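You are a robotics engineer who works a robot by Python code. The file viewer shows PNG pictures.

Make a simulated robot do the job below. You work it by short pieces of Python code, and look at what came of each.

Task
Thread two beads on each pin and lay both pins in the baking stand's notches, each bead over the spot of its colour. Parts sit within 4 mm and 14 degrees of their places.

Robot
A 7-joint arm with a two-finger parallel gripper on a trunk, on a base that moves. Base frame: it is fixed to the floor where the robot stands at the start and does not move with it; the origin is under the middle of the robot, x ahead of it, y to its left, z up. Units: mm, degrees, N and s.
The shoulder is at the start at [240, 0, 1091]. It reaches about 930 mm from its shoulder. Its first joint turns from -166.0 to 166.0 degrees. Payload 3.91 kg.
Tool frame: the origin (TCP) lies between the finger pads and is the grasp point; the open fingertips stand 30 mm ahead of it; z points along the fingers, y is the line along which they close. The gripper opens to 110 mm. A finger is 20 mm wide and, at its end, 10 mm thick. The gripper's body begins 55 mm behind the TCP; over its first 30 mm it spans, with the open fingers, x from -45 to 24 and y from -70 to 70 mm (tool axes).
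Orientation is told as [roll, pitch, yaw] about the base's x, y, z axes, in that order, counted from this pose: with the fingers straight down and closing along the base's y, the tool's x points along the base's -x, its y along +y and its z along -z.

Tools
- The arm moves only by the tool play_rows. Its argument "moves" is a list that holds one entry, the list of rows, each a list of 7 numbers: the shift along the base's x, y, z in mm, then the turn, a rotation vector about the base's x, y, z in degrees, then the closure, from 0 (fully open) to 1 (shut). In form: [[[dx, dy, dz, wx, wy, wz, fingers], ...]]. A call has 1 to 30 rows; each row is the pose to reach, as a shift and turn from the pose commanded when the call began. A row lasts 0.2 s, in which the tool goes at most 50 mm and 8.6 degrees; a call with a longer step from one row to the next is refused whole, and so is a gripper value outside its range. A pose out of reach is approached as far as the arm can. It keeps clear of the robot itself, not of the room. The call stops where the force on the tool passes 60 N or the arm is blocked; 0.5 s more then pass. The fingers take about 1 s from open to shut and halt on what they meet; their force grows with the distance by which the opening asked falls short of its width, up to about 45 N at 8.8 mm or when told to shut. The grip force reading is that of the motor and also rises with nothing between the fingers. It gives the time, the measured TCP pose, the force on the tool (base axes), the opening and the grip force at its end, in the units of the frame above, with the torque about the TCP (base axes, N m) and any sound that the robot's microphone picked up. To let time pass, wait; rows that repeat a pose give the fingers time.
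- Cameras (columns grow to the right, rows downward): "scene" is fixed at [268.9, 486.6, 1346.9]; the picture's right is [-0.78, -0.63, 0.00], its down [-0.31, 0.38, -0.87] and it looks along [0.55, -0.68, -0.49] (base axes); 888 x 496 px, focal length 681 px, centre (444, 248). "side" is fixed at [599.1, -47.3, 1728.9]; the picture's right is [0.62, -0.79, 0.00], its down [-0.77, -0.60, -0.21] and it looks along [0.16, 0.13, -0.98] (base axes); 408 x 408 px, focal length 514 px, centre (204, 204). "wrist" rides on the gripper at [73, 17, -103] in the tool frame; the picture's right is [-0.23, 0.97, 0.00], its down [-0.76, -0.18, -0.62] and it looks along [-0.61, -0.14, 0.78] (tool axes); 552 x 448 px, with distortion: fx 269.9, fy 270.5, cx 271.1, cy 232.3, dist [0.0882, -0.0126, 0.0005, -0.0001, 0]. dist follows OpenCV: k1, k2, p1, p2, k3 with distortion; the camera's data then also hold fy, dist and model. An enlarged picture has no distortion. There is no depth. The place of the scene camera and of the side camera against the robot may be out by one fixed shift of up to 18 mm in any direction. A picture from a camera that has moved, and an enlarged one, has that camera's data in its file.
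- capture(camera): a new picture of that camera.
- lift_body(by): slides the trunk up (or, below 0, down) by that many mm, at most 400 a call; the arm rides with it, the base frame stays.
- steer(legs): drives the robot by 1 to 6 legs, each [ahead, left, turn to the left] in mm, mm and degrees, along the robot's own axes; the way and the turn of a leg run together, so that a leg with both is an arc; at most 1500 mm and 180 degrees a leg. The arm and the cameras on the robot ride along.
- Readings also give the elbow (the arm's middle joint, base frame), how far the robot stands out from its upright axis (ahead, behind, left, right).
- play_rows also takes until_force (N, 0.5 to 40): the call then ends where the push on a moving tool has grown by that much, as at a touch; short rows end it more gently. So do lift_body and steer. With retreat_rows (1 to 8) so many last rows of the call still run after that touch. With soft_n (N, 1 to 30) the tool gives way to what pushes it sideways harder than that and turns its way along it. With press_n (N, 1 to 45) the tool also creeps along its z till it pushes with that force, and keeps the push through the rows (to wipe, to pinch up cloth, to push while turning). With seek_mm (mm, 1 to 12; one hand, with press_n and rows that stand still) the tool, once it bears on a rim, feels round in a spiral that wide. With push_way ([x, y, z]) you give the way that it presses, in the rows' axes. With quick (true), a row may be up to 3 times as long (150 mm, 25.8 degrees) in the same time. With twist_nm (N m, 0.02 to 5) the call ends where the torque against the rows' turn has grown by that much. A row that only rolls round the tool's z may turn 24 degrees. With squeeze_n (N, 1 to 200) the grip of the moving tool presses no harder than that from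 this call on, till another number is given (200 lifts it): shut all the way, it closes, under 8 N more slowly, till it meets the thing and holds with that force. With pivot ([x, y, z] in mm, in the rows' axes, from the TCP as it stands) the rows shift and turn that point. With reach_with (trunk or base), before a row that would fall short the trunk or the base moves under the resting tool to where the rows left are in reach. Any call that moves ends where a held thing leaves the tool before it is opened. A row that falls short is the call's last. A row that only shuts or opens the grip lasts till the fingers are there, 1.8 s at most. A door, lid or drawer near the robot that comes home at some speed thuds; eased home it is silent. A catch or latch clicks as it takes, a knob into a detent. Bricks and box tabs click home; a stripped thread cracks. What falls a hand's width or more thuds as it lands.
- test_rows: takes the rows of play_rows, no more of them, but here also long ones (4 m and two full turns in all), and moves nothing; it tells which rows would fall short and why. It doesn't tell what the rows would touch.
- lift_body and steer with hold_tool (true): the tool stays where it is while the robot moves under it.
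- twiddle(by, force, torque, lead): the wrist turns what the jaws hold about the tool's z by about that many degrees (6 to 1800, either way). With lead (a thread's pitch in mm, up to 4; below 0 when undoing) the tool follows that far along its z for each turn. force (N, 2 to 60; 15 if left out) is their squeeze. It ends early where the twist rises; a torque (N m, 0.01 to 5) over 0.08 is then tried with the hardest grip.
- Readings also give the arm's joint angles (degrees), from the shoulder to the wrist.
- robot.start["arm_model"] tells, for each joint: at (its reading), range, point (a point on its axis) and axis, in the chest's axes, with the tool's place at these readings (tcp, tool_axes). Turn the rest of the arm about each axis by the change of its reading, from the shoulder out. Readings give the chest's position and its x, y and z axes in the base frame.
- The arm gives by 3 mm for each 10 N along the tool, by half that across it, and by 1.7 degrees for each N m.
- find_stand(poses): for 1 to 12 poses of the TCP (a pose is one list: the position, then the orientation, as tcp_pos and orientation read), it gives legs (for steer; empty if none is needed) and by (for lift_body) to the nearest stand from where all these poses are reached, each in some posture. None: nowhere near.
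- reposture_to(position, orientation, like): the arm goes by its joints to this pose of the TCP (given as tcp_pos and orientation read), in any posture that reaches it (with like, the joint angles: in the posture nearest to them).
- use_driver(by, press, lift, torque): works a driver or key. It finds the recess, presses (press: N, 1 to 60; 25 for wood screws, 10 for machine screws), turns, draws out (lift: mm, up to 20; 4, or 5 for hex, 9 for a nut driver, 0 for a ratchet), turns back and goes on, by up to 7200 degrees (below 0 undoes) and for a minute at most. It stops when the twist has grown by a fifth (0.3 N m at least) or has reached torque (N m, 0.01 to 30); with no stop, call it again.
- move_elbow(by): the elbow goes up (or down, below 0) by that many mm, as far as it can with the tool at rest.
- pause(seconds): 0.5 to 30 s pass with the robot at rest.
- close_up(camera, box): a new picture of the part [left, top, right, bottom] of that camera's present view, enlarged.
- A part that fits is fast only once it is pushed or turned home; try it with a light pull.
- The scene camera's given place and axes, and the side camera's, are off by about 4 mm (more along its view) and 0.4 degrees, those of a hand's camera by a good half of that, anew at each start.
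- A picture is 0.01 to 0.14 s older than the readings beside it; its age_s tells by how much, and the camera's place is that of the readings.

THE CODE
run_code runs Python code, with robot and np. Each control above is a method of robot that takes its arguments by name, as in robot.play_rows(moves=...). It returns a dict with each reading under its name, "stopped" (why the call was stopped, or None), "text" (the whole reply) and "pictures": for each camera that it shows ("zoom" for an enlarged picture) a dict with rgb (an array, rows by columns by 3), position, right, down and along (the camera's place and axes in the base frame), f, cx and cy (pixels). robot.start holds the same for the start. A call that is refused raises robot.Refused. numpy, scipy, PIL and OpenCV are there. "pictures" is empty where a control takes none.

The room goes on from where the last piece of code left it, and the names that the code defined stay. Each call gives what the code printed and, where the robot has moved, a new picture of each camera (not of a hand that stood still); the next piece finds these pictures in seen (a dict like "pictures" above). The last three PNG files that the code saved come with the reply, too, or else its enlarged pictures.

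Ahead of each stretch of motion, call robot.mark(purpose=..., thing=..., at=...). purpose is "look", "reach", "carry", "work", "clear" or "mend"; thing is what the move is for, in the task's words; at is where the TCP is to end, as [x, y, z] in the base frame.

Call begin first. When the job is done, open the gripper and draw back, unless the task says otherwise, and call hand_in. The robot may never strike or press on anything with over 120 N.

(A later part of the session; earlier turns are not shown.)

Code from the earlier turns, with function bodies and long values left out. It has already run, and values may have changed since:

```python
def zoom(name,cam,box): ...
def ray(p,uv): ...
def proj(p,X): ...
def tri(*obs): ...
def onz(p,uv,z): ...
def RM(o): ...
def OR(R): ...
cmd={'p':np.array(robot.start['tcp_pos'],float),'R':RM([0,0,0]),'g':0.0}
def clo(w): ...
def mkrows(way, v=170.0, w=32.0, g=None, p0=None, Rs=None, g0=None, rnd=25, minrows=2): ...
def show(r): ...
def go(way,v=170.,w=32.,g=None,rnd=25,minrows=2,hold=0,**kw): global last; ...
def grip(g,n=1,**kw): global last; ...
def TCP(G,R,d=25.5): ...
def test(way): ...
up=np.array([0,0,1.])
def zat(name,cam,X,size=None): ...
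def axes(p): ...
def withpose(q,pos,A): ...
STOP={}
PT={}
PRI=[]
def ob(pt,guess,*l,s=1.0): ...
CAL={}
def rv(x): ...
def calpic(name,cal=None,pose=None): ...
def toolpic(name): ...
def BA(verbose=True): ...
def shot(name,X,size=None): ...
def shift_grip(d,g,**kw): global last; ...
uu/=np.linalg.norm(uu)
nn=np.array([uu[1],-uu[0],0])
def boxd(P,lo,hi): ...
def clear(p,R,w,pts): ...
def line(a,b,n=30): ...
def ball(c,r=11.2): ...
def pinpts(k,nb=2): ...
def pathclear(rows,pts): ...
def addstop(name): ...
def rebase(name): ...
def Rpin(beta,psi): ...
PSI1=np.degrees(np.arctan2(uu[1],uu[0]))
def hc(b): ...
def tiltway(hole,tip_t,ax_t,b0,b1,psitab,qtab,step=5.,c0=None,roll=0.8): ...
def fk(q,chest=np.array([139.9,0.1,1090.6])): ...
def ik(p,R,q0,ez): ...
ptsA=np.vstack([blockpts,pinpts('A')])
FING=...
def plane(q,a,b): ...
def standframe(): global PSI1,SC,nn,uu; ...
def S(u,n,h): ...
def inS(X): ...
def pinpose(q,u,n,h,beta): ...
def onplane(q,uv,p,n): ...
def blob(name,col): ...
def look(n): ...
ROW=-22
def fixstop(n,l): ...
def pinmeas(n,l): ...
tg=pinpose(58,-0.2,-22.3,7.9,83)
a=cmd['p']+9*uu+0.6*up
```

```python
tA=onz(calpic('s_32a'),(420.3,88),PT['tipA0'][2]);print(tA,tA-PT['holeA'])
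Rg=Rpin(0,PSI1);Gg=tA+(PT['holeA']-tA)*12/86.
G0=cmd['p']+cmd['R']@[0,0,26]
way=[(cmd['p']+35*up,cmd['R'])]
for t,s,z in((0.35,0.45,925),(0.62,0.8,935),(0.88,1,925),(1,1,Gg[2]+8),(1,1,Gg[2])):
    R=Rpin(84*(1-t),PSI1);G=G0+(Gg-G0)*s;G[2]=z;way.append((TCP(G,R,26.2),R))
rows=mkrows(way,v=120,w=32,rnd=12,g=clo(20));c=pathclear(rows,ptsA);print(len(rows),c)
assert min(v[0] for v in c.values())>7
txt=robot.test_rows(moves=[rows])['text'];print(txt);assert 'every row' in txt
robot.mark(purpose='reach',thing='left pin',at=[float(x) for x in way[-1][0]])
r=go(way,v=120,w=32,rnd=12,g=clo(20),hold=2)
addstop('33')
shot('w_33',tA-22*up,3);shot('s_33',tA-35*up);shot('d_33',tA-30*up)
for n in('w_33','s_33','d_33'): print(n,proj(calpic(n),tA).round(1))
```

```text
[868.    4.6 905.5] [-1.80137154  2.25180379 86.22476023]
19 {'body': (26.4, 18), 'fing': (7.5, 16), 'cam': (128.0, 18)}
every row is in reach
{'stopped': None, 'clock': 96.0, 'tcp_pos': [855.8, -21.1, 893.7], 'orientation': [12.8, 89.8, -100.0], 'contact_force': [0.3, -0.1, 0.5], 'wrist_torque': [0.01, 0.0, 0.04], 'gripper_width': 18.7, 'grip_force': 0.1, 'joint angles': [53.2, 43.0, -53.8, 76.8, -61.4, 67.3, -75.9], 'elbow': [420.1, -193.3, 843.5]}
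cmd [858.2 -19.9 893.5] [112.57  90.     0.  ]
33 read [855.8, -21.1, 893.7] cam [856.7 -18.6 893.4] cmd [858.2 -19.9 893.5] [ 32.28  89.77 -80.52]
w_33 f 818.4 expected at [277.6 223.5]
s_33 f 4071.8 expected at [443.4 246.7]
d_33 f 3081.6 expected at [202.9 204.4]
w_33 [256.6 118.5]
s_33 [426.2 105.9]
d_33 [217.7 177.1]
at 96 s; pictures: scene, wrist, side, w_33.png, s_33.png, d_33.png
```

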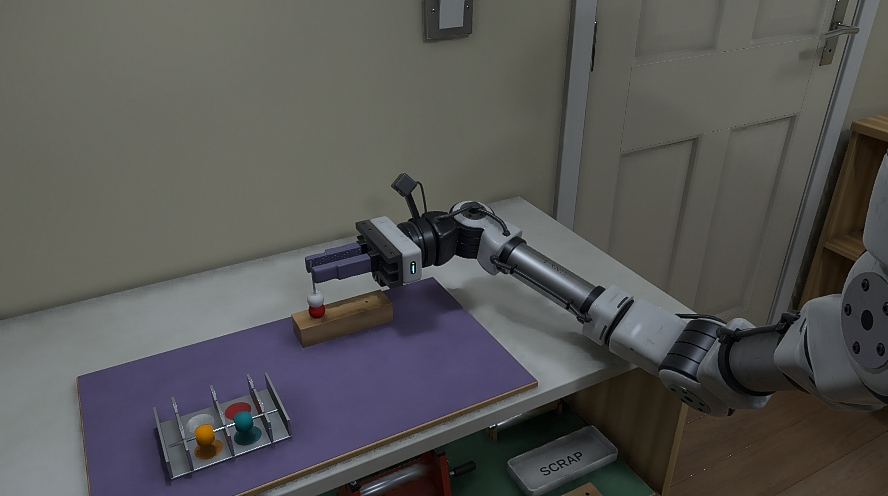

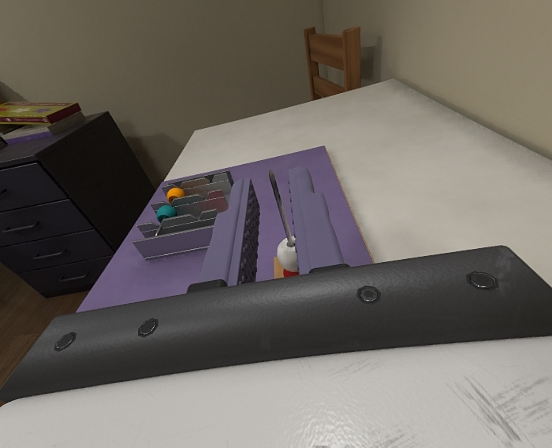

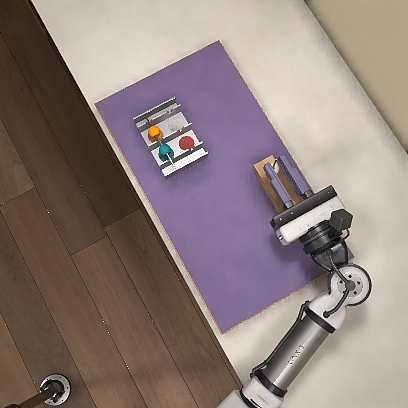

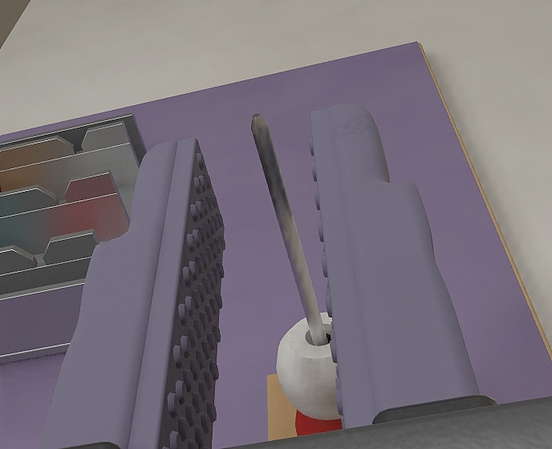

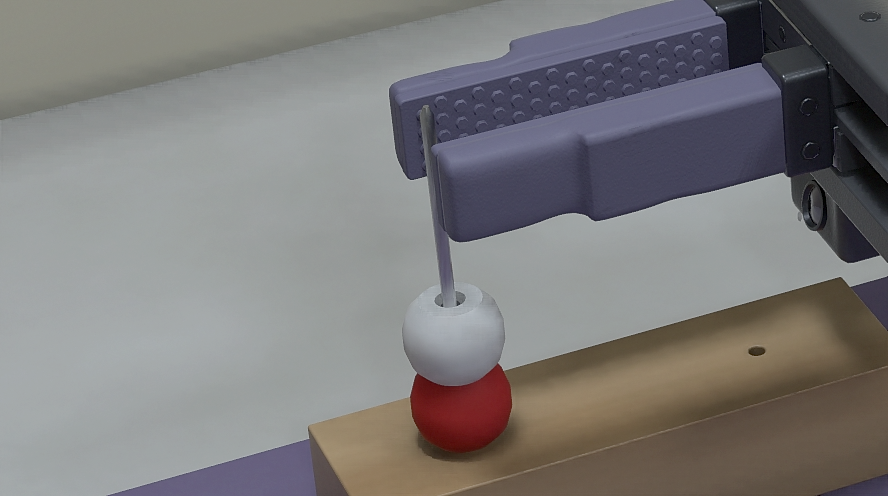

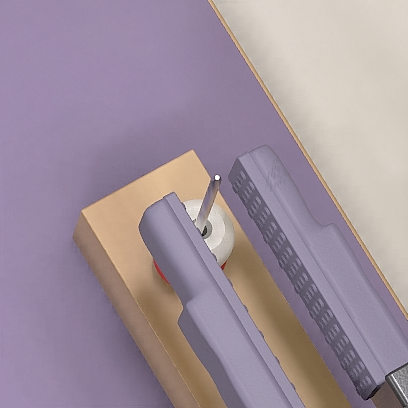

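```python
ob('tipA2',tA,('w_33',(256.3,115.5)),('s_33',(426.2,106)),('d_33',(217.2,177.5)))
PRI.append(lambda P:[(P['tipA2'][2]-P['tipA0'][2])/0.1])
FING+=[('s_33',1,1,18.2,(399.5,104),2),('s_33',-1,1,18.2,(409.5,180),2),('d_33',1,1,18.2,(238,158),1.5),('d_33',-1,1,18.2,(228,177),1.5),('d_33',1,-1,18.2,(174,192),1.5)]
BA(False);rebase('33');standframe()
p,R=CAL['stops']['33']
tt=R.T@(PT['tipA2']-p);ht=R.T@(PT['holeA']-p);print('tip',tt,'hole',ht)
d=R[:,1]*(ht[1]*0.6)+R[:,2]*((tt[2]*0.86+ht[2]*0.14)-26.3)+R[:,0]*(tt[0]-12);print(d)
assert np.linalg.norm(d)<4
r=robot.play_rows(moves=[[[*map(float,d),0,0,0,cmd['g']],[*map(float,d),0,0,0,cmd['g']+0.04],[*map(float,d),0,0,0,1.0]]],squeeze_n=30);last=r;show(r)
cmd['g']=1.0;cmd['p']=cmd['p']+d
addstop('34')
shot('w_34',tA-5*up,6);shot('s_34',tA-35*up);shot('d_34',tA-30*up)
for n in('w_34','s_34','d_34'): print(n,proj(calpic(n),PT['tipA2']).round(1))
```

```text
cost 29.7 big []
stop 30 [806.5 233.2 854.8] [  -0.3     0.36 -112.79]
stop 31 [809.9 242.2 854.9] [-1.0000e-02  6.0100e+00 -1.1247e+02]
stop 33 [856.  -19.9 893.1] [ 31.35  89.77 -81.44]
stand [814.  193.3 814.7] 67.42
tip [12.64320232  1.47041141 27.11106527] hole [-73.62336589   3.95423293  26.01001799]
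[ 2.44136762 -0.31090539  0.64595527]
{'stopped': None, 'clock': 98.2, 'tcp_pos': [858.5, -21.1, 894.3], 'orientation': [49.6, 89.6, -63.4], 'contact_force': [1.7, -0.9, -0.7], 'wrist_torque': [-0.03, -0.08, -0.03], 'gripper_width': 1.7, 'grip_force': 28.3, 'joint angles': [52.8, 43.3, -53.6, 76.2, -61.3, 67.2, -76.2], 'elbow': [420.6, -194.2, 840.9]}
34 read [858.5, -21.1, 894.3] cam [858.6 -19.9 893.9] cmd [858.5 -20.2 893.7] [ 52.87  89.56 -60.11]
w_34 f 1623.5 expected at [273.1 222.4]
s_34 f 4071.8 expected at [443.4 246.7]
d_34 f 3081.6 expected at [202.9 204.4]
w_34 [268.2 177.9]
s_34 [426.2 106. ]
d_34 [217.2 177.3]
at 98 s; pictures: scene, wrist, side, w_34.png, s_34.png, d_34.png
```

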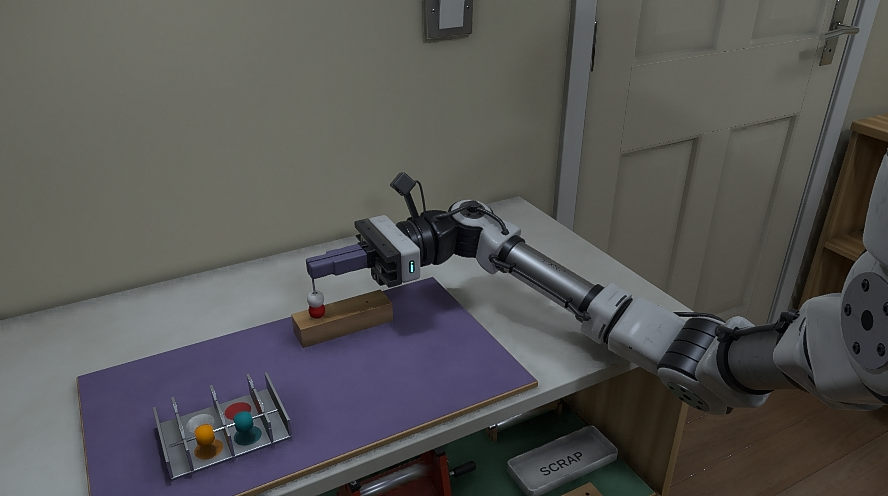

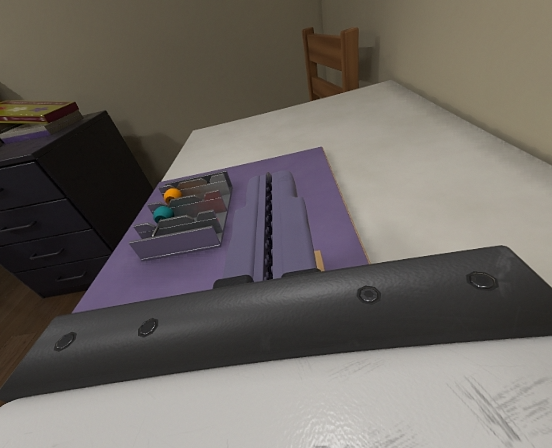

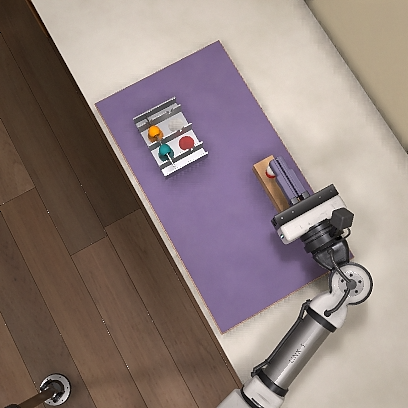

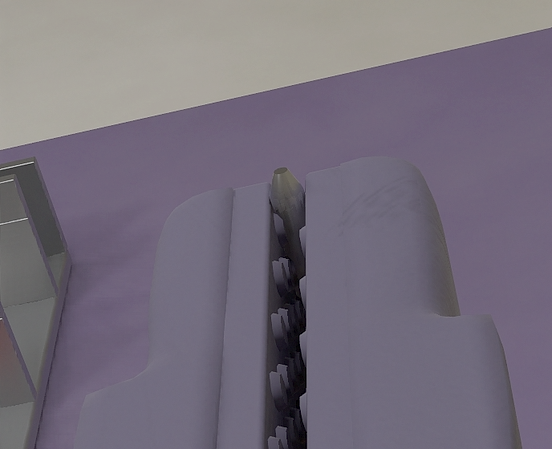

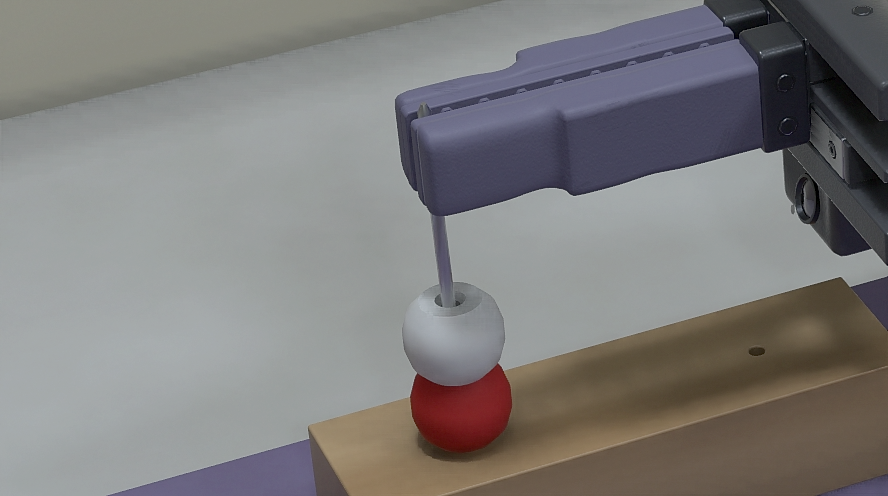

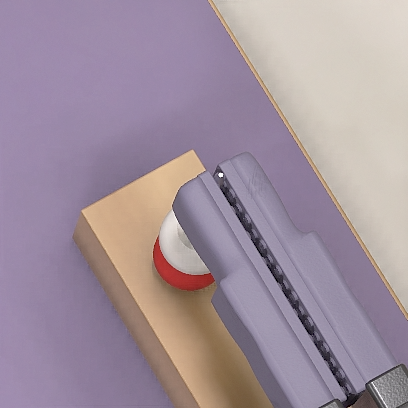

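```python
T0,e=tri((calpic('s_34'),(423.5,104.5)),(calpic('d_34'),(220.3,174.5)));print(T0,e,T0-PT['holeA'])
tip_t=onplane(toolpic('w_34'),(280.3,170.5),np.array([11.7,0,0]),np.array([1.,0,0]));print(tip_t,STOP['34'][1].T@(T0-STOP['34'][0]))
tg=cmd['p']+31.4*up+0.5*nn+0.6*uu
robot.mark(purpose='work',thing='left pin out of its block',at=[float(x) for x in tg])
r=go([(tg,cmd['R'])],v=25,hold=1,until_force=6)
addstop('35')
shot('s_35',PT['holeA']+60*up);shot('d_35',tA-30*up);shot('w_35',tA+26*up,6)
for n in('s_35','d_35'): print(n,proj(calpic(n),T0+31.4*up).round(1))
```

```text
[869.1   4.4 905.5] [0.0, 0.0] [-0.71112835  2.1020559  86.13310722]
[11.7        -0.11598045 27.572093  ] [ 1.14521619e+01 -1.53684578e-02  2.71828877e+01]
{'stopped': None, 'clock': 100.4, 'tcp_pos': [860.7, -20.4, 925.6], 'orientation': [23.9, 89.7, -89.1], 'contact_force': [0.1, -0.4, -0.4], 'wrist_torque': [-0.01, 0.02, -0.03], 'gripper_width': 1.7, 'grip_force': 28.3, 'joint angles': [52.7, 45.6, -53.0, 78.3, -61.1, 66.4, -72.3], 'elbow': [427.1, -196.5, 854.4]}
cmd [859.2 -19.8 925.1] [ 31.35  89.77 -81.44]
35 read [860.7, -20.4, 925.6] cam [861.3 -17.7 925.5] cmd [859.2 -19.8 925.1] [ 23.81  89.76 -89.2 ]
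s_35 f 4071.8 expected at [442.  246.7]
d_35 f 3081.6 expected at [202.9 204.4]
w_35 f 1623.5 expected at [275.1 221.4]
s_35 [409.   15.8]
d_35 [237.  139.7]
at 100 s; pictures: scene, wrist, side, s_35.png, d_35.png, w_35.png
```

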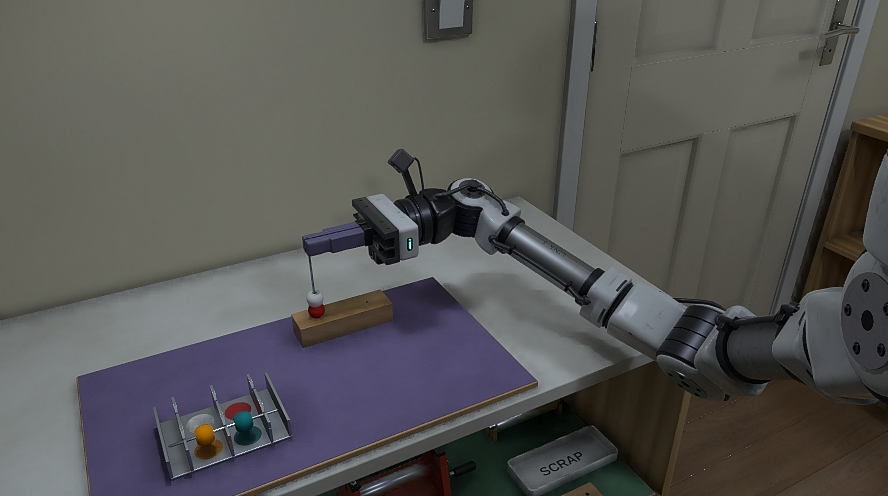

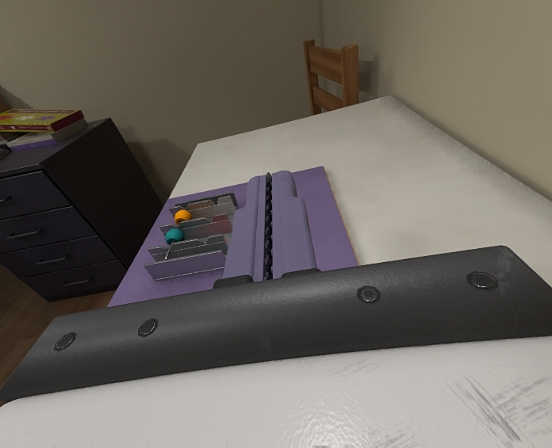

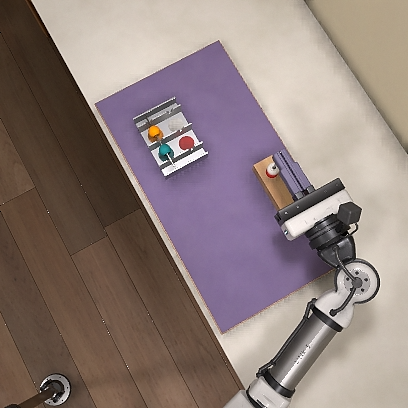

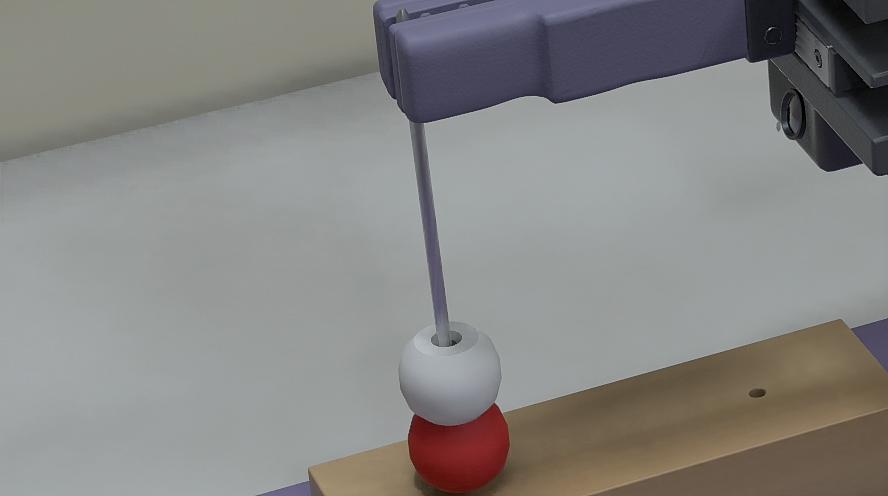

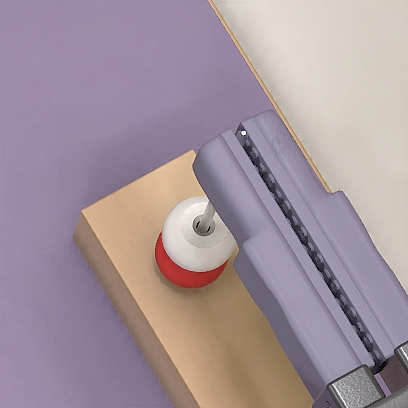

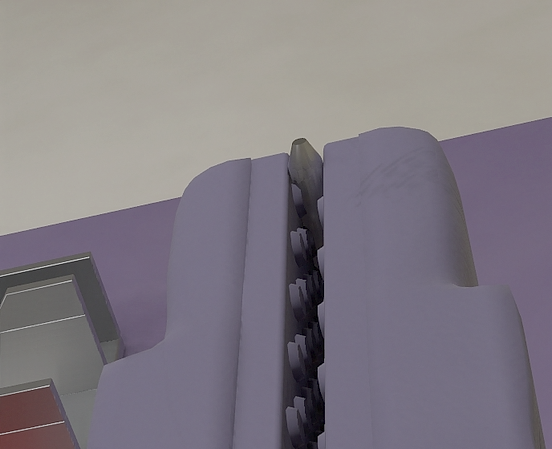

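```python
T1,e=tri((calpic('s_35'),(402,10)),(calpic('d_35'),(243,132.5)));print(T1,e,T1-T0)
O1,e=tri((calpic('s_35'),(443.3,338.5)),(calpic('d_35'),(203.7,223.5)));print(O1,e,O1-PT['holeA'])
assert 30.5<(T1-T0)[2]<33.5
R=STOP['35'][1];tip_t=np.array([11.7,0,27.5]);cmd['p']=T1-R@tip_t;cmd['R']=R
ax=T1-O1;ax/=np.linalg.norm(ax);ax_t=R.T@ax;print(cmd['p'],ax_t);ax_t[1]=0
q0_=T1[2]-PT['holeA'][2]-9.1;b0=np.degrees(np.arcsin(ax@uu));print(q0_,b0)
QT=([0,30,45,60,68,74,90],[q0_,108,104,99,96,94,94])
PSITAB=([0,60],[PSI1,PSI1+6])
tw,c80=tiltway(PT['holeA'],tip_t,ax_t,b0,80,PSITAB,QT,c0=T1-q0_*ax,roll=0.7)
rows=mkrows(tw,v=32,w=18,rnd=1);txt=robot.test_rows(moves=[rows])['text'];print(len(rows),txt);assert 'every row' in txt
robot.mark(purpose='work',thing='left pin, tipped over on the block',at=[float(x) for x in tw[-1][0]])
r=go(tw,v=32,w=18,rnd=1,until_force=6)
addstop('36')
shot('s_36',c80+cmd['R']@ax_t*35)
for q_ in (0,75.8,94,116): print(q_,proj(calpic('s_36'),cmd['p']+cmd['R']@(tip_t-q_*ax_t)).round(1))
```

```text
[871.5   4.2 937.4] [0.0, 0.0] [ 2.4 -0.2 31.9]
[871.    3.1 855.6] [0.1, 0.1] [ 1.18887165  0.8020559  36.23310722]
[860.75366963 -21.16173148 925.80521843] [0.99993801 0.00205734 0.01094308]
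108.93310722299069 0.845833674346856
25 every row is in reach
{'stopped': None, 'clock': 106.7, 'tcp_pos': [894.2, 87.8, 871.5], 'orientation': [-0.4, 11.0, -106.9], 'contact_force': [0.5, -0.9, -0.7], 'wrist_torque': [-0.01, 0.0, -0.03], 'gripper_width': 1.7, 'grip_force': 27.6, 'joint angles': [27.6, 83.9, -83.2, 64.5, -91.6, 85.0, -37.0], 'elbow': [571.9, -134.6, 1056.1]}
cmd [895.9  85.7 871.7] [   0.     10.63 -106.58]
36 read [894.2, 87.8, 871.5] cam [895.1  89.2 871.4] cmd [895.9  85.7 871.7] [  -0.43   10.98 -106.84]
s_36 f 4071.8 expected at [442.3 248.1]
0 [169.4 299.1]
75.8 [512.5 235.3]
94 [589.9 220.9]
116 [681.1 204. ]
at 107 s; pictures: scene, wrist, side, s_36.png
```

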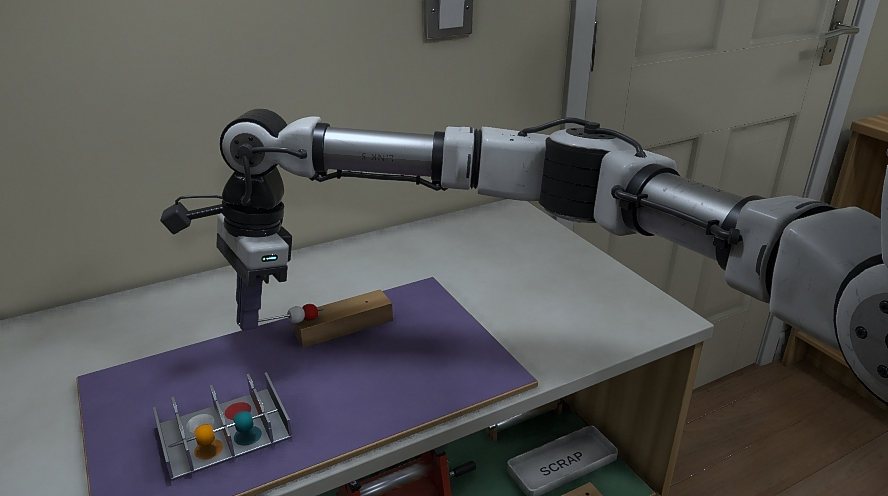

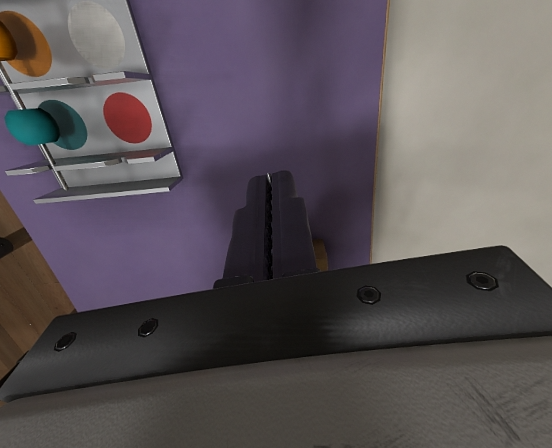

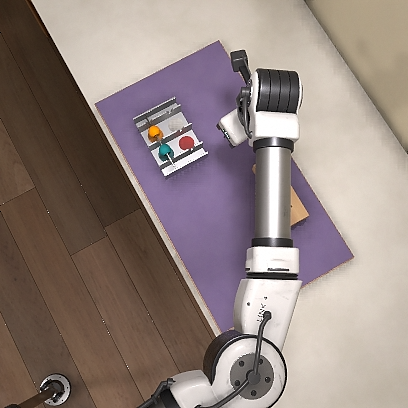

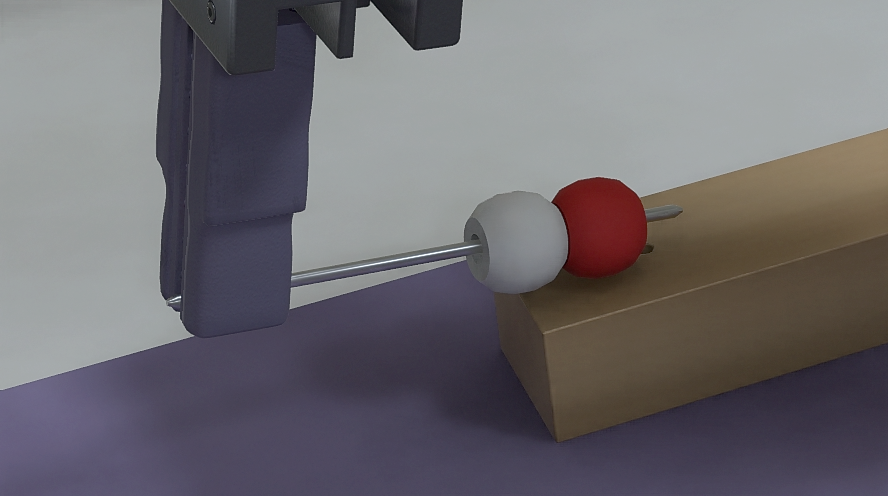

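```python
rebase('36')
ROW=22
lean=np.degrees(np.arctan2(ax_t[2],ax_t[0]))
G=cmd['p']+cmd['R']@[0,0,27.4]
R=Rpin(92-lean,PSI1+6);a=(TCP(G+6*up,R,27.4),R)
tg=pinpose(86.8,0,ROW,24,90);m=pinpose(86.8,-20,ROW+10,38,92)
way=[a,m,tg];rows=mkrows(way,v=90,w=16,rnd=10);txt=robot.test_rows(moves=[rows])['text'];print(len(rows),txt);assert 'every row' in txt
robot.mark(purpose='carry',thing='pin with red and white beads',at=[float(x) for x in tg[0]])
r=go(way,v=90,w=16,rnd=10,hold=2)
def look(n,u=5):
    addstop(n);p,R=STOP[n]
    shot('s_'+n,S(u,ROW-10,8),5);shot('w_'+n,S(45,ROW/4,5),2.5)
    for q_ in (58,116): print(q_,proj(calpic('s_'+n),p+R@(tip_t-q_*ax_t)).round(1),inS(p+R@(tip_t-q_*ax_t)))
    for k in('WLf','WLn','W1f','W1n'): print(k,proj(calpic('w_'+n),PT[k]).round(1),end=' ')
look('37',20)
```

```text
16 every row is in reach
{'stopped': None, 'clock': 110.3, 'tcp_pos': [863.7, 253.5, 864.6], 'orientation': [0.2, 0.2, -112.4], 'contact_force': [0.0, 0.1, -0.3], 'wrist_torque': [0.0, 0.01, -0.02], 'gripper_width': 1.7, 'grip_force': 27.7, 'joint angles': [5.1, 87.1, -88.1, 54.6, -93.7, 89.7, -18.2], 'elbow': [601.3, 1.9, 1072.8]}
cmd [863.  253.9 866. ] [   0.      0.63 -112.58]
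37 read [863.7, 253.5, 864.6] cam [864.4 253.6 864.7] cmd [863.  253.9 866. ] [   0.17    0.22 -112.34]
s_37 f 3399.2 expected at [441.6 246.5]
w_37 f 684.3 expected at [273.6 223.4]
58 [374.9 179.6] [28.6 23.3 22.9]
116 [640.7  95.1] [-29.4  23.5  23.3]
WLf [416.4 133.7] WLn [ 75.6 203.3] W1f [430.1 215.1] W1n [103.6 276.5]
at 110 s; pictures: scene, wrist, side, s_37.png, w_37.png
```

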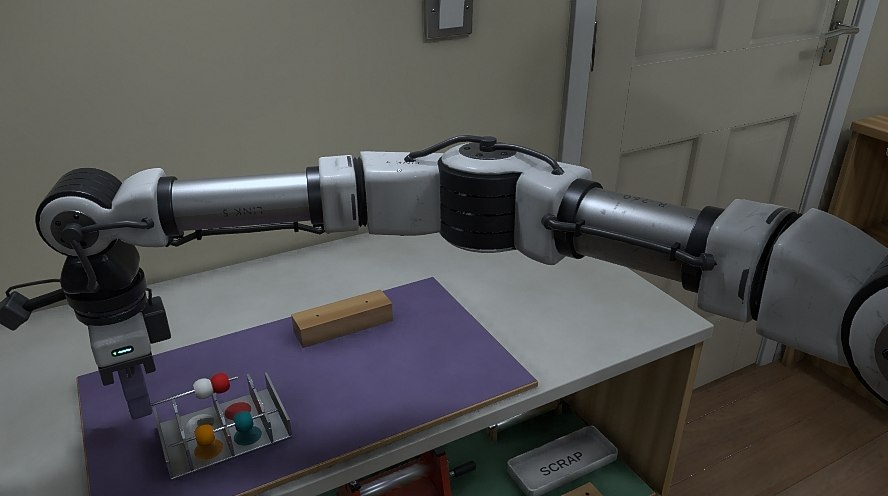

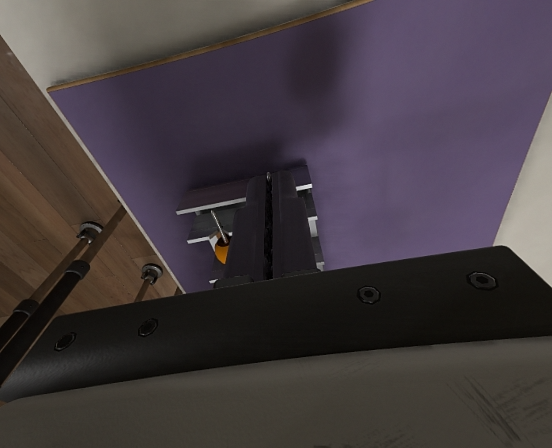

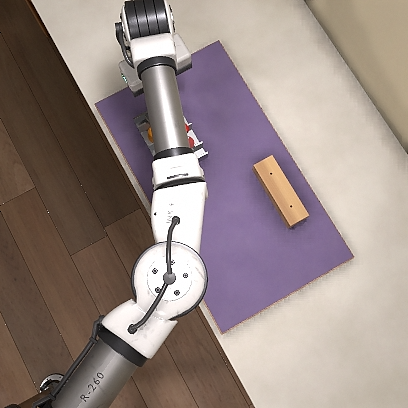

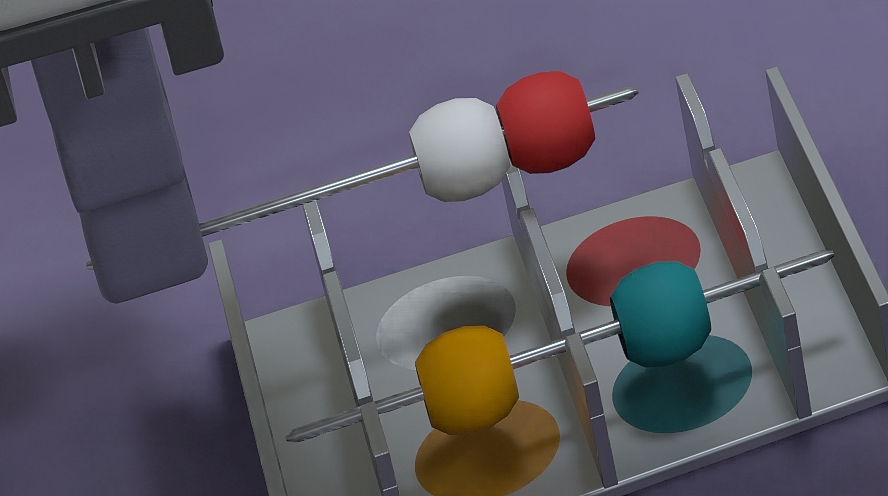

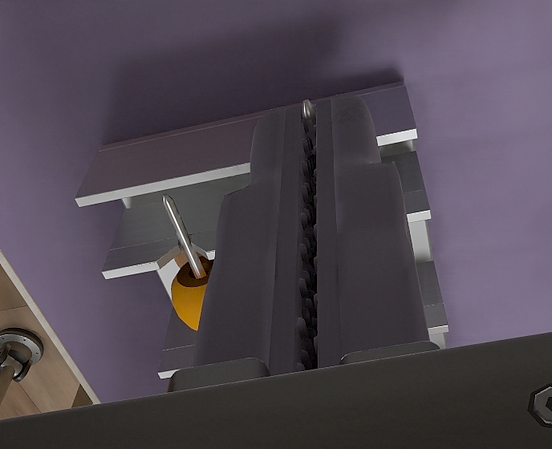

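```python
p,R=fixstop('37',[('w_37','WLf',(416.5,133)),('w_37','W1f',(430.5,214.5)),('w_37','WLn',(76.5,202.5)),('w_37','W1n',(104,275.5))])
pinmeas('37',[('pin@fing',(205,229)),('pin',(410,163.5)),('white',(461,149)),('red',(545.5,122)),('end',(637.5,92.5)),('tipseen',(86.5,265.5))])
q=calpic('s_37');tl=lambda uv:R.T@(onplane(q,uv,p,R[:,1])-p)
t0,t1=tl((86.5,265.5)),tl((637.5,92.5));a0=tl((205,229))
ax_t=(a0-t1)/np.linalg.norm(a0-t1);tip_t=t1+116.1*ax_t
qj=(tip_t-(tl((461,149))+tl((545.5,122)))/2)@ax_t;print(tip_t,ax_t,qj)
rebase('37')
tg=pinpose(qj,-0.1,ROW+0.7,13.5,89.2)
assert np.linalg.norm(tg[0]-cmd['p'])<14
robot.mark(purpose='carry',thing='pin with red and white beads',at=[float(x) for x in tg[0]])
r=go([tg],v=15,hold=1,until_force=4)
look('38',20)
```

```text
fix [-0.11  0.01  0.25  0.    0.01  0.  ] 0.3
pin@fing [63.6 23.  24. ] [-11.3  -0.   26.2]
pin [20.9 23.2 24.4] [-53.9   0.   25.6]
white [10.1 23.2 24. ] [-64.8  -0.   25.9]
red [-8.3 23.3 24.2] [-83.2  -0.   25.7]
end [-28.8  23.4  24.4] [-103.7    0.    25.4]
tipseen [87.2 22.9 24.1] [12.4  0.  26.2]
tip [86.6 22.9 22.7] fingertip [64.9 23.  20.2] [84.9 22.9 20.2]
[ 1.24195754e+01 -1.50748033e-14  2.63857571e+01] [ 9.99961702e-01 -4.54614845e-16  8.75179179e-03] 86.41683002989866
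{'stopped': None, 'clock': 112.2, 'tcp_pos': [863.3, 249.5, 855.4], 'orientation': [-0.2, 1.6, -112.9], 'contact_force': [-0.1, 0.3, -0.2], 'wrist_torque': [0.01, 0.0, 0.0], 'gripper_width': 1.7, 'grip_force': 28.3, 'joint angles': [6.5, 86.0, -87.9, 56.0, -93.7, 88.0, -17.7], 'elbow': [603.6, -6.1, 1065.7]}
cmd [863.1 252.3 855.5] [   0.      1.3  -112.58]
38 read [863.3, 249.5, 855.4] cam [863.3 250.4 855.1] cmd [863.1 252.3 855.5] [  -0.18    1.64 -112.87]
s_38 f 3399.2 expected at [441.6 246.5]
w_38 f 684.3 expected at [274.9 225.1]
58 [393.4 208.4] [26.3 23.5 13.5]
116 [658.1 130.3] [-31.7  23.3  12.3]
WLf [422.1 128.7] WLn [ 64.8 202.8] W1f [437.5 214.8] W1n [ 94.7 279.5]
at 112 s; pictures: scene, wrist, side, s_38.png, w_38.png
```

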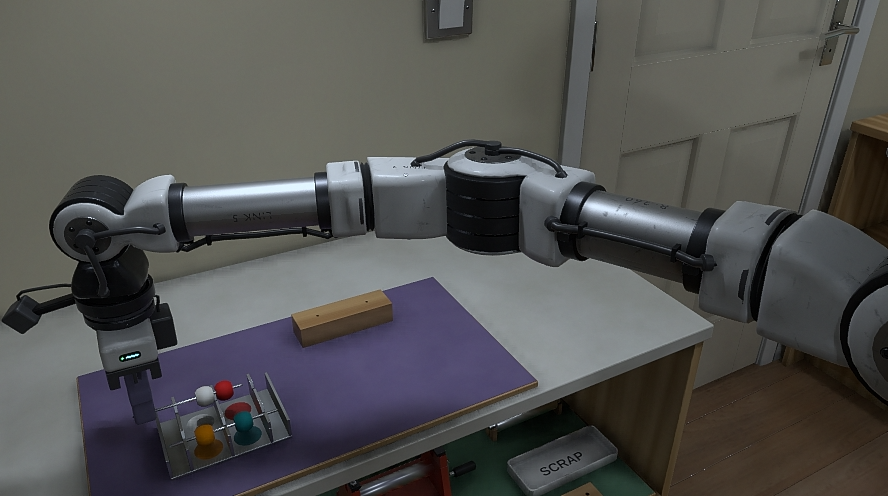

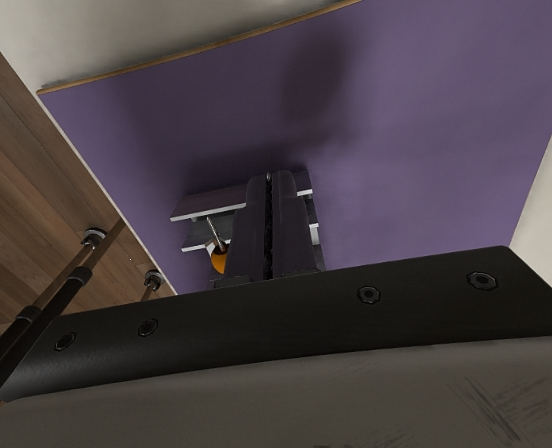

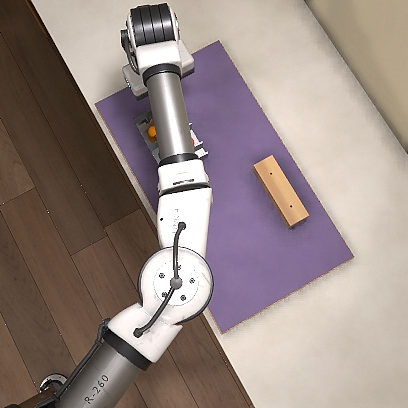

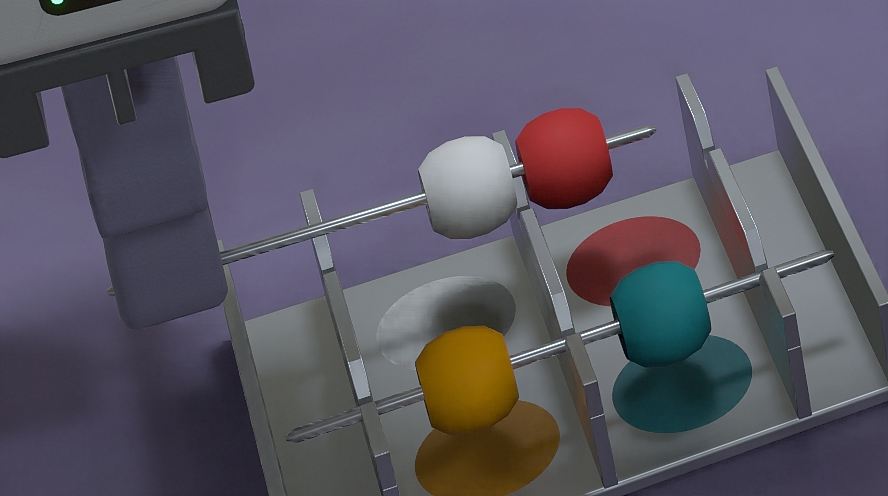

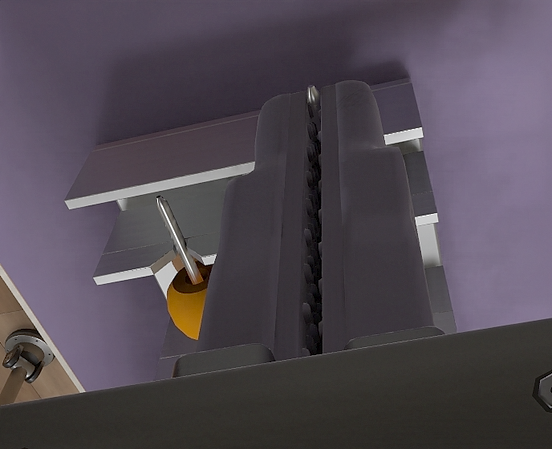

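```python
p,R=fixstop('38',[('w_38','WLf',(422.5,132)),('w_38','W1f',(437.5,218)),('w_38','WLn',(66,205)),('w_38','W1n',(95.5,281.5))])
pinmeas('38',[('pin@fing',(225,257)),('pin',(418,200.5)),('white',(469,187)),('red',(564.5,158)),('end',(656,130.5)),('tipseen',(107,292))])
rebase('38')
ft=inS(p+R@[0,0,30]);mid=inS(p+R@(tip_t-58*ax_t))
d=(-10.9-mid[0])*uu+(ROW+0.7-mid[1])*nn+(10.6-ft[2])*up;print(d@uu,d@nn,d[2]);assert abs(d[2])<1.2
tg=cmd['p']+d
robot.mark(purpose='work',thing='beads spaced along the pin by the stand\'s walls',at=[float(x) for x in tg])
r=go([(tg,cmd['R'])],v=20,hold=1,until_force=4)
look('39')
```

```text
fix [ 0.33  0.64 -0.1   0.01  0.01  0.02] 1.2
pin@fing [61.3 23.8 14.4] [-11.3   0.   25.8]
pin [21.  23.6 13.5] [-51.6   0.   25.5]
white [10.1 23.5 12.9] [-62.5   0.   25.9]
red [-10.8  23.4  12.7] [-83.4  -0.   25.5]
end [-31.2  23.3  12.4] [-103.8    0.    25.1]
tipseen [85.  23.9 14.8] [12.4  0.  26.1]
tip [85.  23.9 14.5] fingertip [62.7 23.8 10.3] [82.7 23.9 10.8]
-37.89999999999999 -0.9000000000000029 0.09999999999999964
{'stopped': None, 'clock': 115.0, 'tcp_pos': [846.7, 216.4, 855.2], 'orientation': [-0.2, 1.6, -112.9], 'contact_force': [0.8, 0.2, 0.5], 'wrist_torque': [0.02, 0.01, 0.02], 'gripper_width': 1.7, 'grip_force': 27.6, 'joint angles': [13.9, 85.9, -88.4, 66.1, -93.8, 88.3, -15.0], 'elbow': [599.9, -50.9, 1066.2]}
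cmd [848.3 215.8 855.3] [  -0.2     1.64 -112.86]
39 read [846.7, 216.4, 855.2] cam [848.1 217.6 856. ] cmd [848.3 215.8 855.3] [  -0.24    1.6  -112.86]
s_39 f 3399.2 expected at [441.  249.3]
w_39 f 686.6 expected at [272.2 221.1]
58 [494.5 185.6] [-10.4  21.3  13.6]
116 [749.3 110.1] [-68.4  21.   12.5]
WLf [440.8  92.7] WLn [ 31.7 192. ] W1f [459.3 200.5] W1n [ 68.8 286.2]
at 115 s; pictures: scene, wrist, side, s_39.png, w_39.png
```

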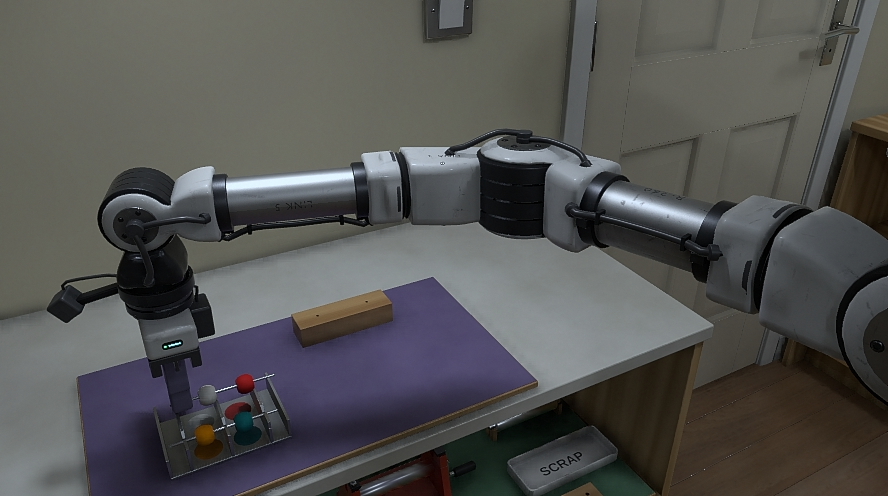

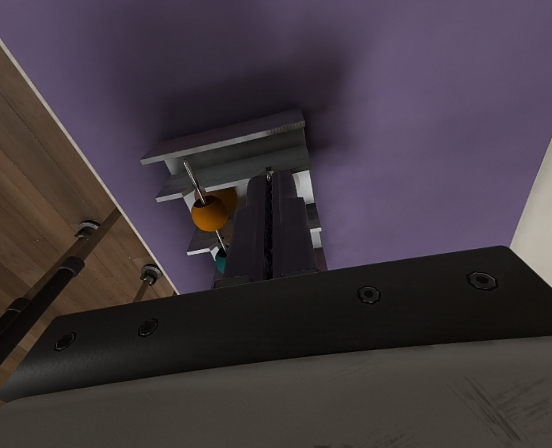

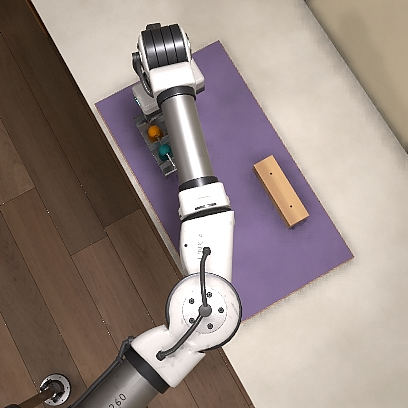

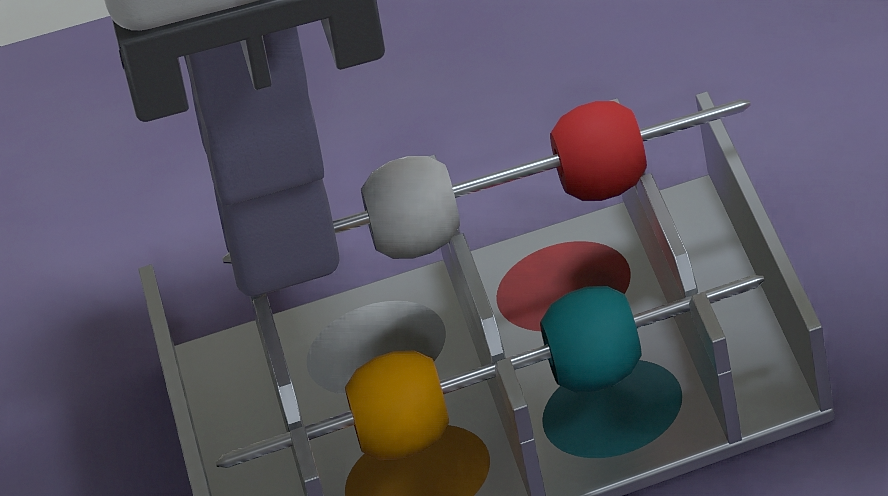

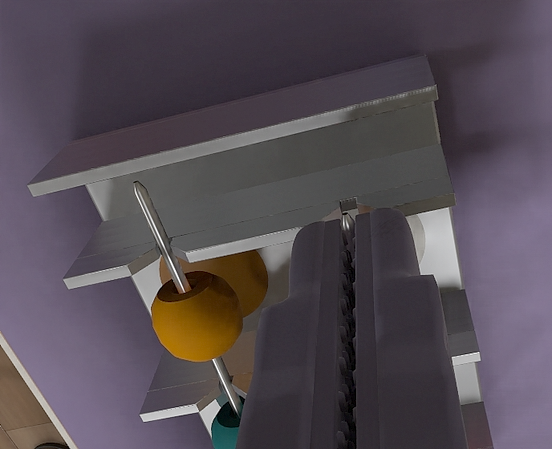

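```python
p,R=fixstop('39',[('w_39','WLf',(437,92)),('w_39','W1f',(455,199.5)),('w_39','WLn',(29.5,191)),('w_39','W1n',(65.5,284))])
pinmeas('39',[('pin@fing',(345,224)),('pin',(500,178.5)),('white',(410.5,207)),('red',(599,150.5)),('end',(750,104.5)),('tipseen',(223.5,260))])
rebase('39')
q=calpic('s_39');bu=[inS(onplane(q,uv,p,R[:,1]))[0] for uv in((410.5,207),(599,150.5))];mid=inS(p+R@(tip_t-58*ax_t))[0]
print(bu[0]-mid,bu[1]-mid);assert abs(bu[0]-mid-21)<2.5 and abs(bu[1]-mid+21)<2.5
tg=pinpose(58,-(np.mean(bu)-mid)/2-0.2,ROW-0.3,7.9,83)
a=cmd['p']+9*uu+0.2*up
robot.mark(purpose='carry',thing='pin into the far notches',at=[float(x) for x in tg[0]])
r=go([(a,cmd['R']),tg],v=14,w=7,rnd=2,hold=1,until_force=4)
look('40')
```

```text
fix [ 0.59 -0.49  0.48  0.    0.01  0.02] 2.4
pin@fing [21.6 22.2 15.3] [-13.3   0.   25.6]
pin [-11.9  22.1  14.5] [-46.9   0.   25.4]
white [ 7.7 22.1 14.4] [-27.2   0.   26.2]
red [-34.   22.   13.8] [-69.    0.   25.6]
end [-68.9  21.8  13.5] [-103.8    0.    24.9]
tipseen [47.1 22.3 15.7] [12.2  0.  25.9]
tip [47.4 22.3 15.2] fingertip [25.  22.2 11. ] [45.  22.3 11.5]
18.3 -23.4
Traceback (most recent call last):
  File "code62", line 5, in <module>
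    print(bu[0]-mid,bu[1]-mid);assert abs(bu[0]-mid-21)<2.5 and abs(bu[1]-mid+21)<2.5
                                      ^^^^^^^^^^^^^^^^^^^^^^^^^^^^^^^^^^^^^^^^^^^^^^^
AssertionError
at 115 s; pictures: none, as the robot has not moved
```

```python
tip_t=np.array([12.3,0,26.0])
tg=pinpose(58,0.7,ROW-0.2,7.9,83)
a=cmd['p']+9*uu-0.3*up
robot.mark(purpose='carry',thing='pin into the far notches',at=[float(x) for x in tg[0]])
r=go([(a,cmd['R']),tg],v=14,w=7,rnd=2,hold=1,until_force=4)
look('40')
```

```text
{'stopped': None, 'clock': 117.6, 'tcp_pos': [852.0, 223.8, 855.2], 'orientation': [0.3, 7.3, -112.6], 'contact_force': [-0.2, 0.4, -0.8], 'wrist_torque': [-0.02, 0.02, -0.07], 'gripper_width': 1.7, 'grip_force': 27.8, 'joint angles': [16.1, 84.5, -87.1, 69.1, -94.7, 83.5, -14.7], 'elbow': [591.0, -65.5, 1057.5]}
cmd [850.5 224.3 853.8] [   0.      7.5  -112.58]
40 read [852.0, 223.8, 855.2] cam [851.5 225.6 853.7] cmd [850.5 224.3 853.8] [   0.31    7.34 -112.64]
s_40 f 3399.2 expected at [441.  249.3]
w_40 f 686.0 expected at [272.9 222.5]
58 [443.5 213.5] [ 1.2 23.1  8.9]
116 [701.5 156.6] [-56.4  23.1   2. ]
WLf [429.5 102.6] WLn [ 41.1 191.8] W1f [447.4 202.8] W1n [ 71.4 281.5]
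at 118 s; pictures: scene, wrist, side, s_40.png, w_40.png
```

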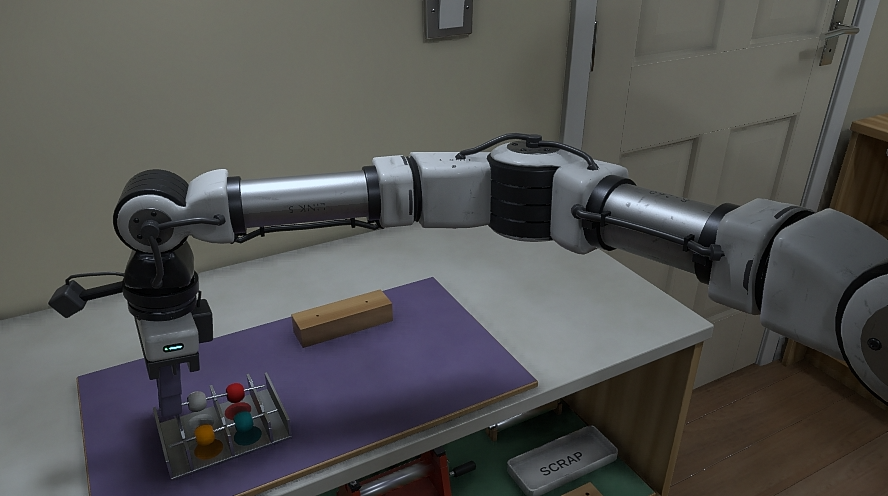

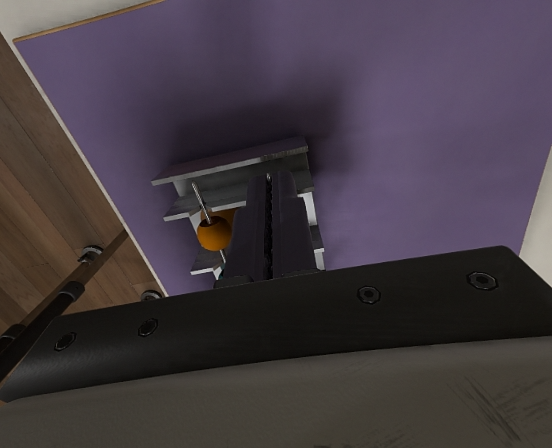

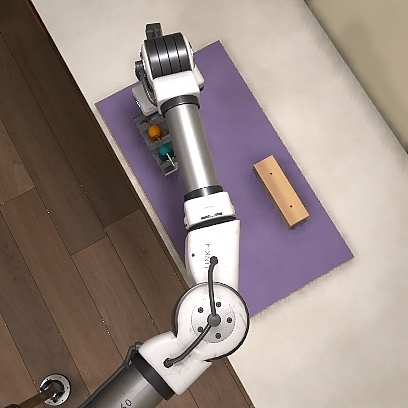

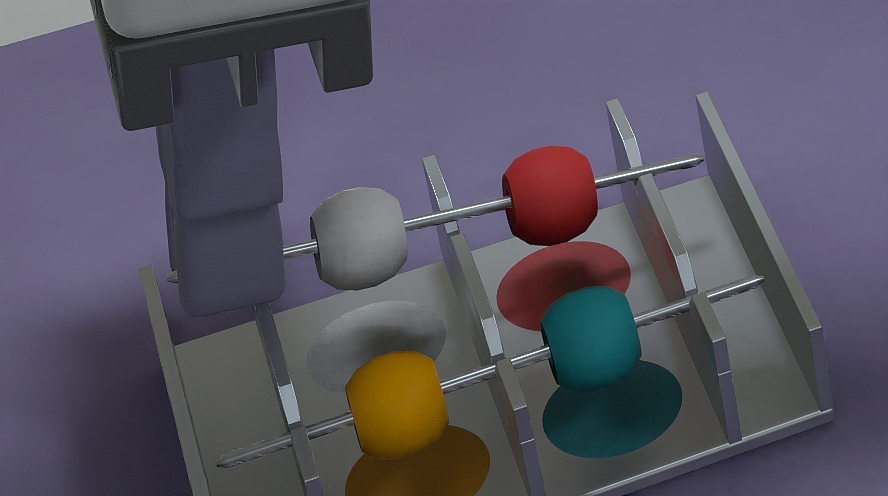

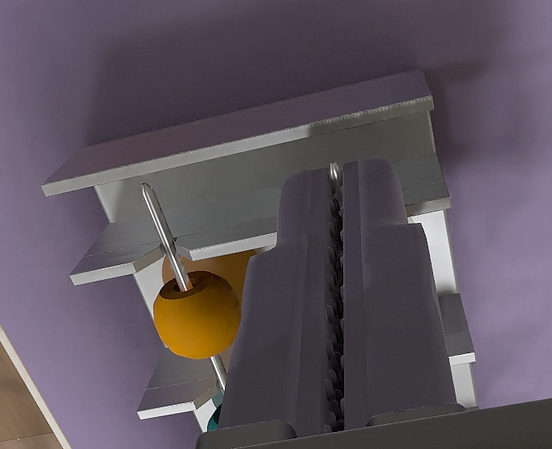

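```python
p,R=fixstop('40',[('w_40','WLf',(432,102.5)),('w_40','W1f',(450,203.5)),('w_40','WLn',(43.5,190)),('w_40','W1n',(72.5,280.5))])
pinmeas('40',[('white',(358.5,238.5)),('red',(550.5,195.5)),('end',(704,160)),('tipseen',(166,278.5))])
tu=inS(onplane(calpic('s_40'),(166,278.5),p,R[:,1]));assert 56.5<tu[0]<59.6 and abs(tu[1]-ROW)<2
rebase('40')
robot.mark(purpose='clear',thing='pin in the far notches',at=[float(x) for x in cmd['p']])
grip(clo(13))
shot('s_41',S(5,5,0),5)
for u in (58,21,-21,-58): print(u,proj(calpic('s_41'),S(u,ROW,0)).round(1))
```

```text
fix [-0.44  0.19 -0.02  0.01  0.02  0.06] 3.3
white [19.6 22.7  9.8] [-27.3   0.   26.9]
red [-21.9  22.7   4.9] [-69.1   0.   26.5]
end [-56.8  22.7   1.2] [-104.2   -0.    25.7]
tipseen [59.  22.7 15.3] [12.5  0.  26.5]
tip [58.8 22.7 15.8] fingertip [37.2 22.7  9. ] [57.  22.7 11.5]
{'stopped': None, 'clock': 118.4, 'tcp_pos': [852.1, 223.7, 855.2], 'orientation': [0.3, 7.3, -112.6], 'contact_force': [0.6, 0.2, -0.1], 'wrist_torque': [-0.01, 0.02, -0.02], 'gripper_width': 12.6, 'grip_force': 0.0, 'joint angles': [16.0, 84.5, -87.1, 69.0, -94.6, 83.5, -14.7], 'elbow': [591.0, -65.5, 1057.5]}
s_41 f 3399.2 expected at [443.7 250.9]
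58 [175.7 286.9]
21 [350.4 231. ]
-21 [540.3 170.2]
-58 [700.6 118.9]
at 118 s; pictures: scene, wrist, side, s_41.png
```

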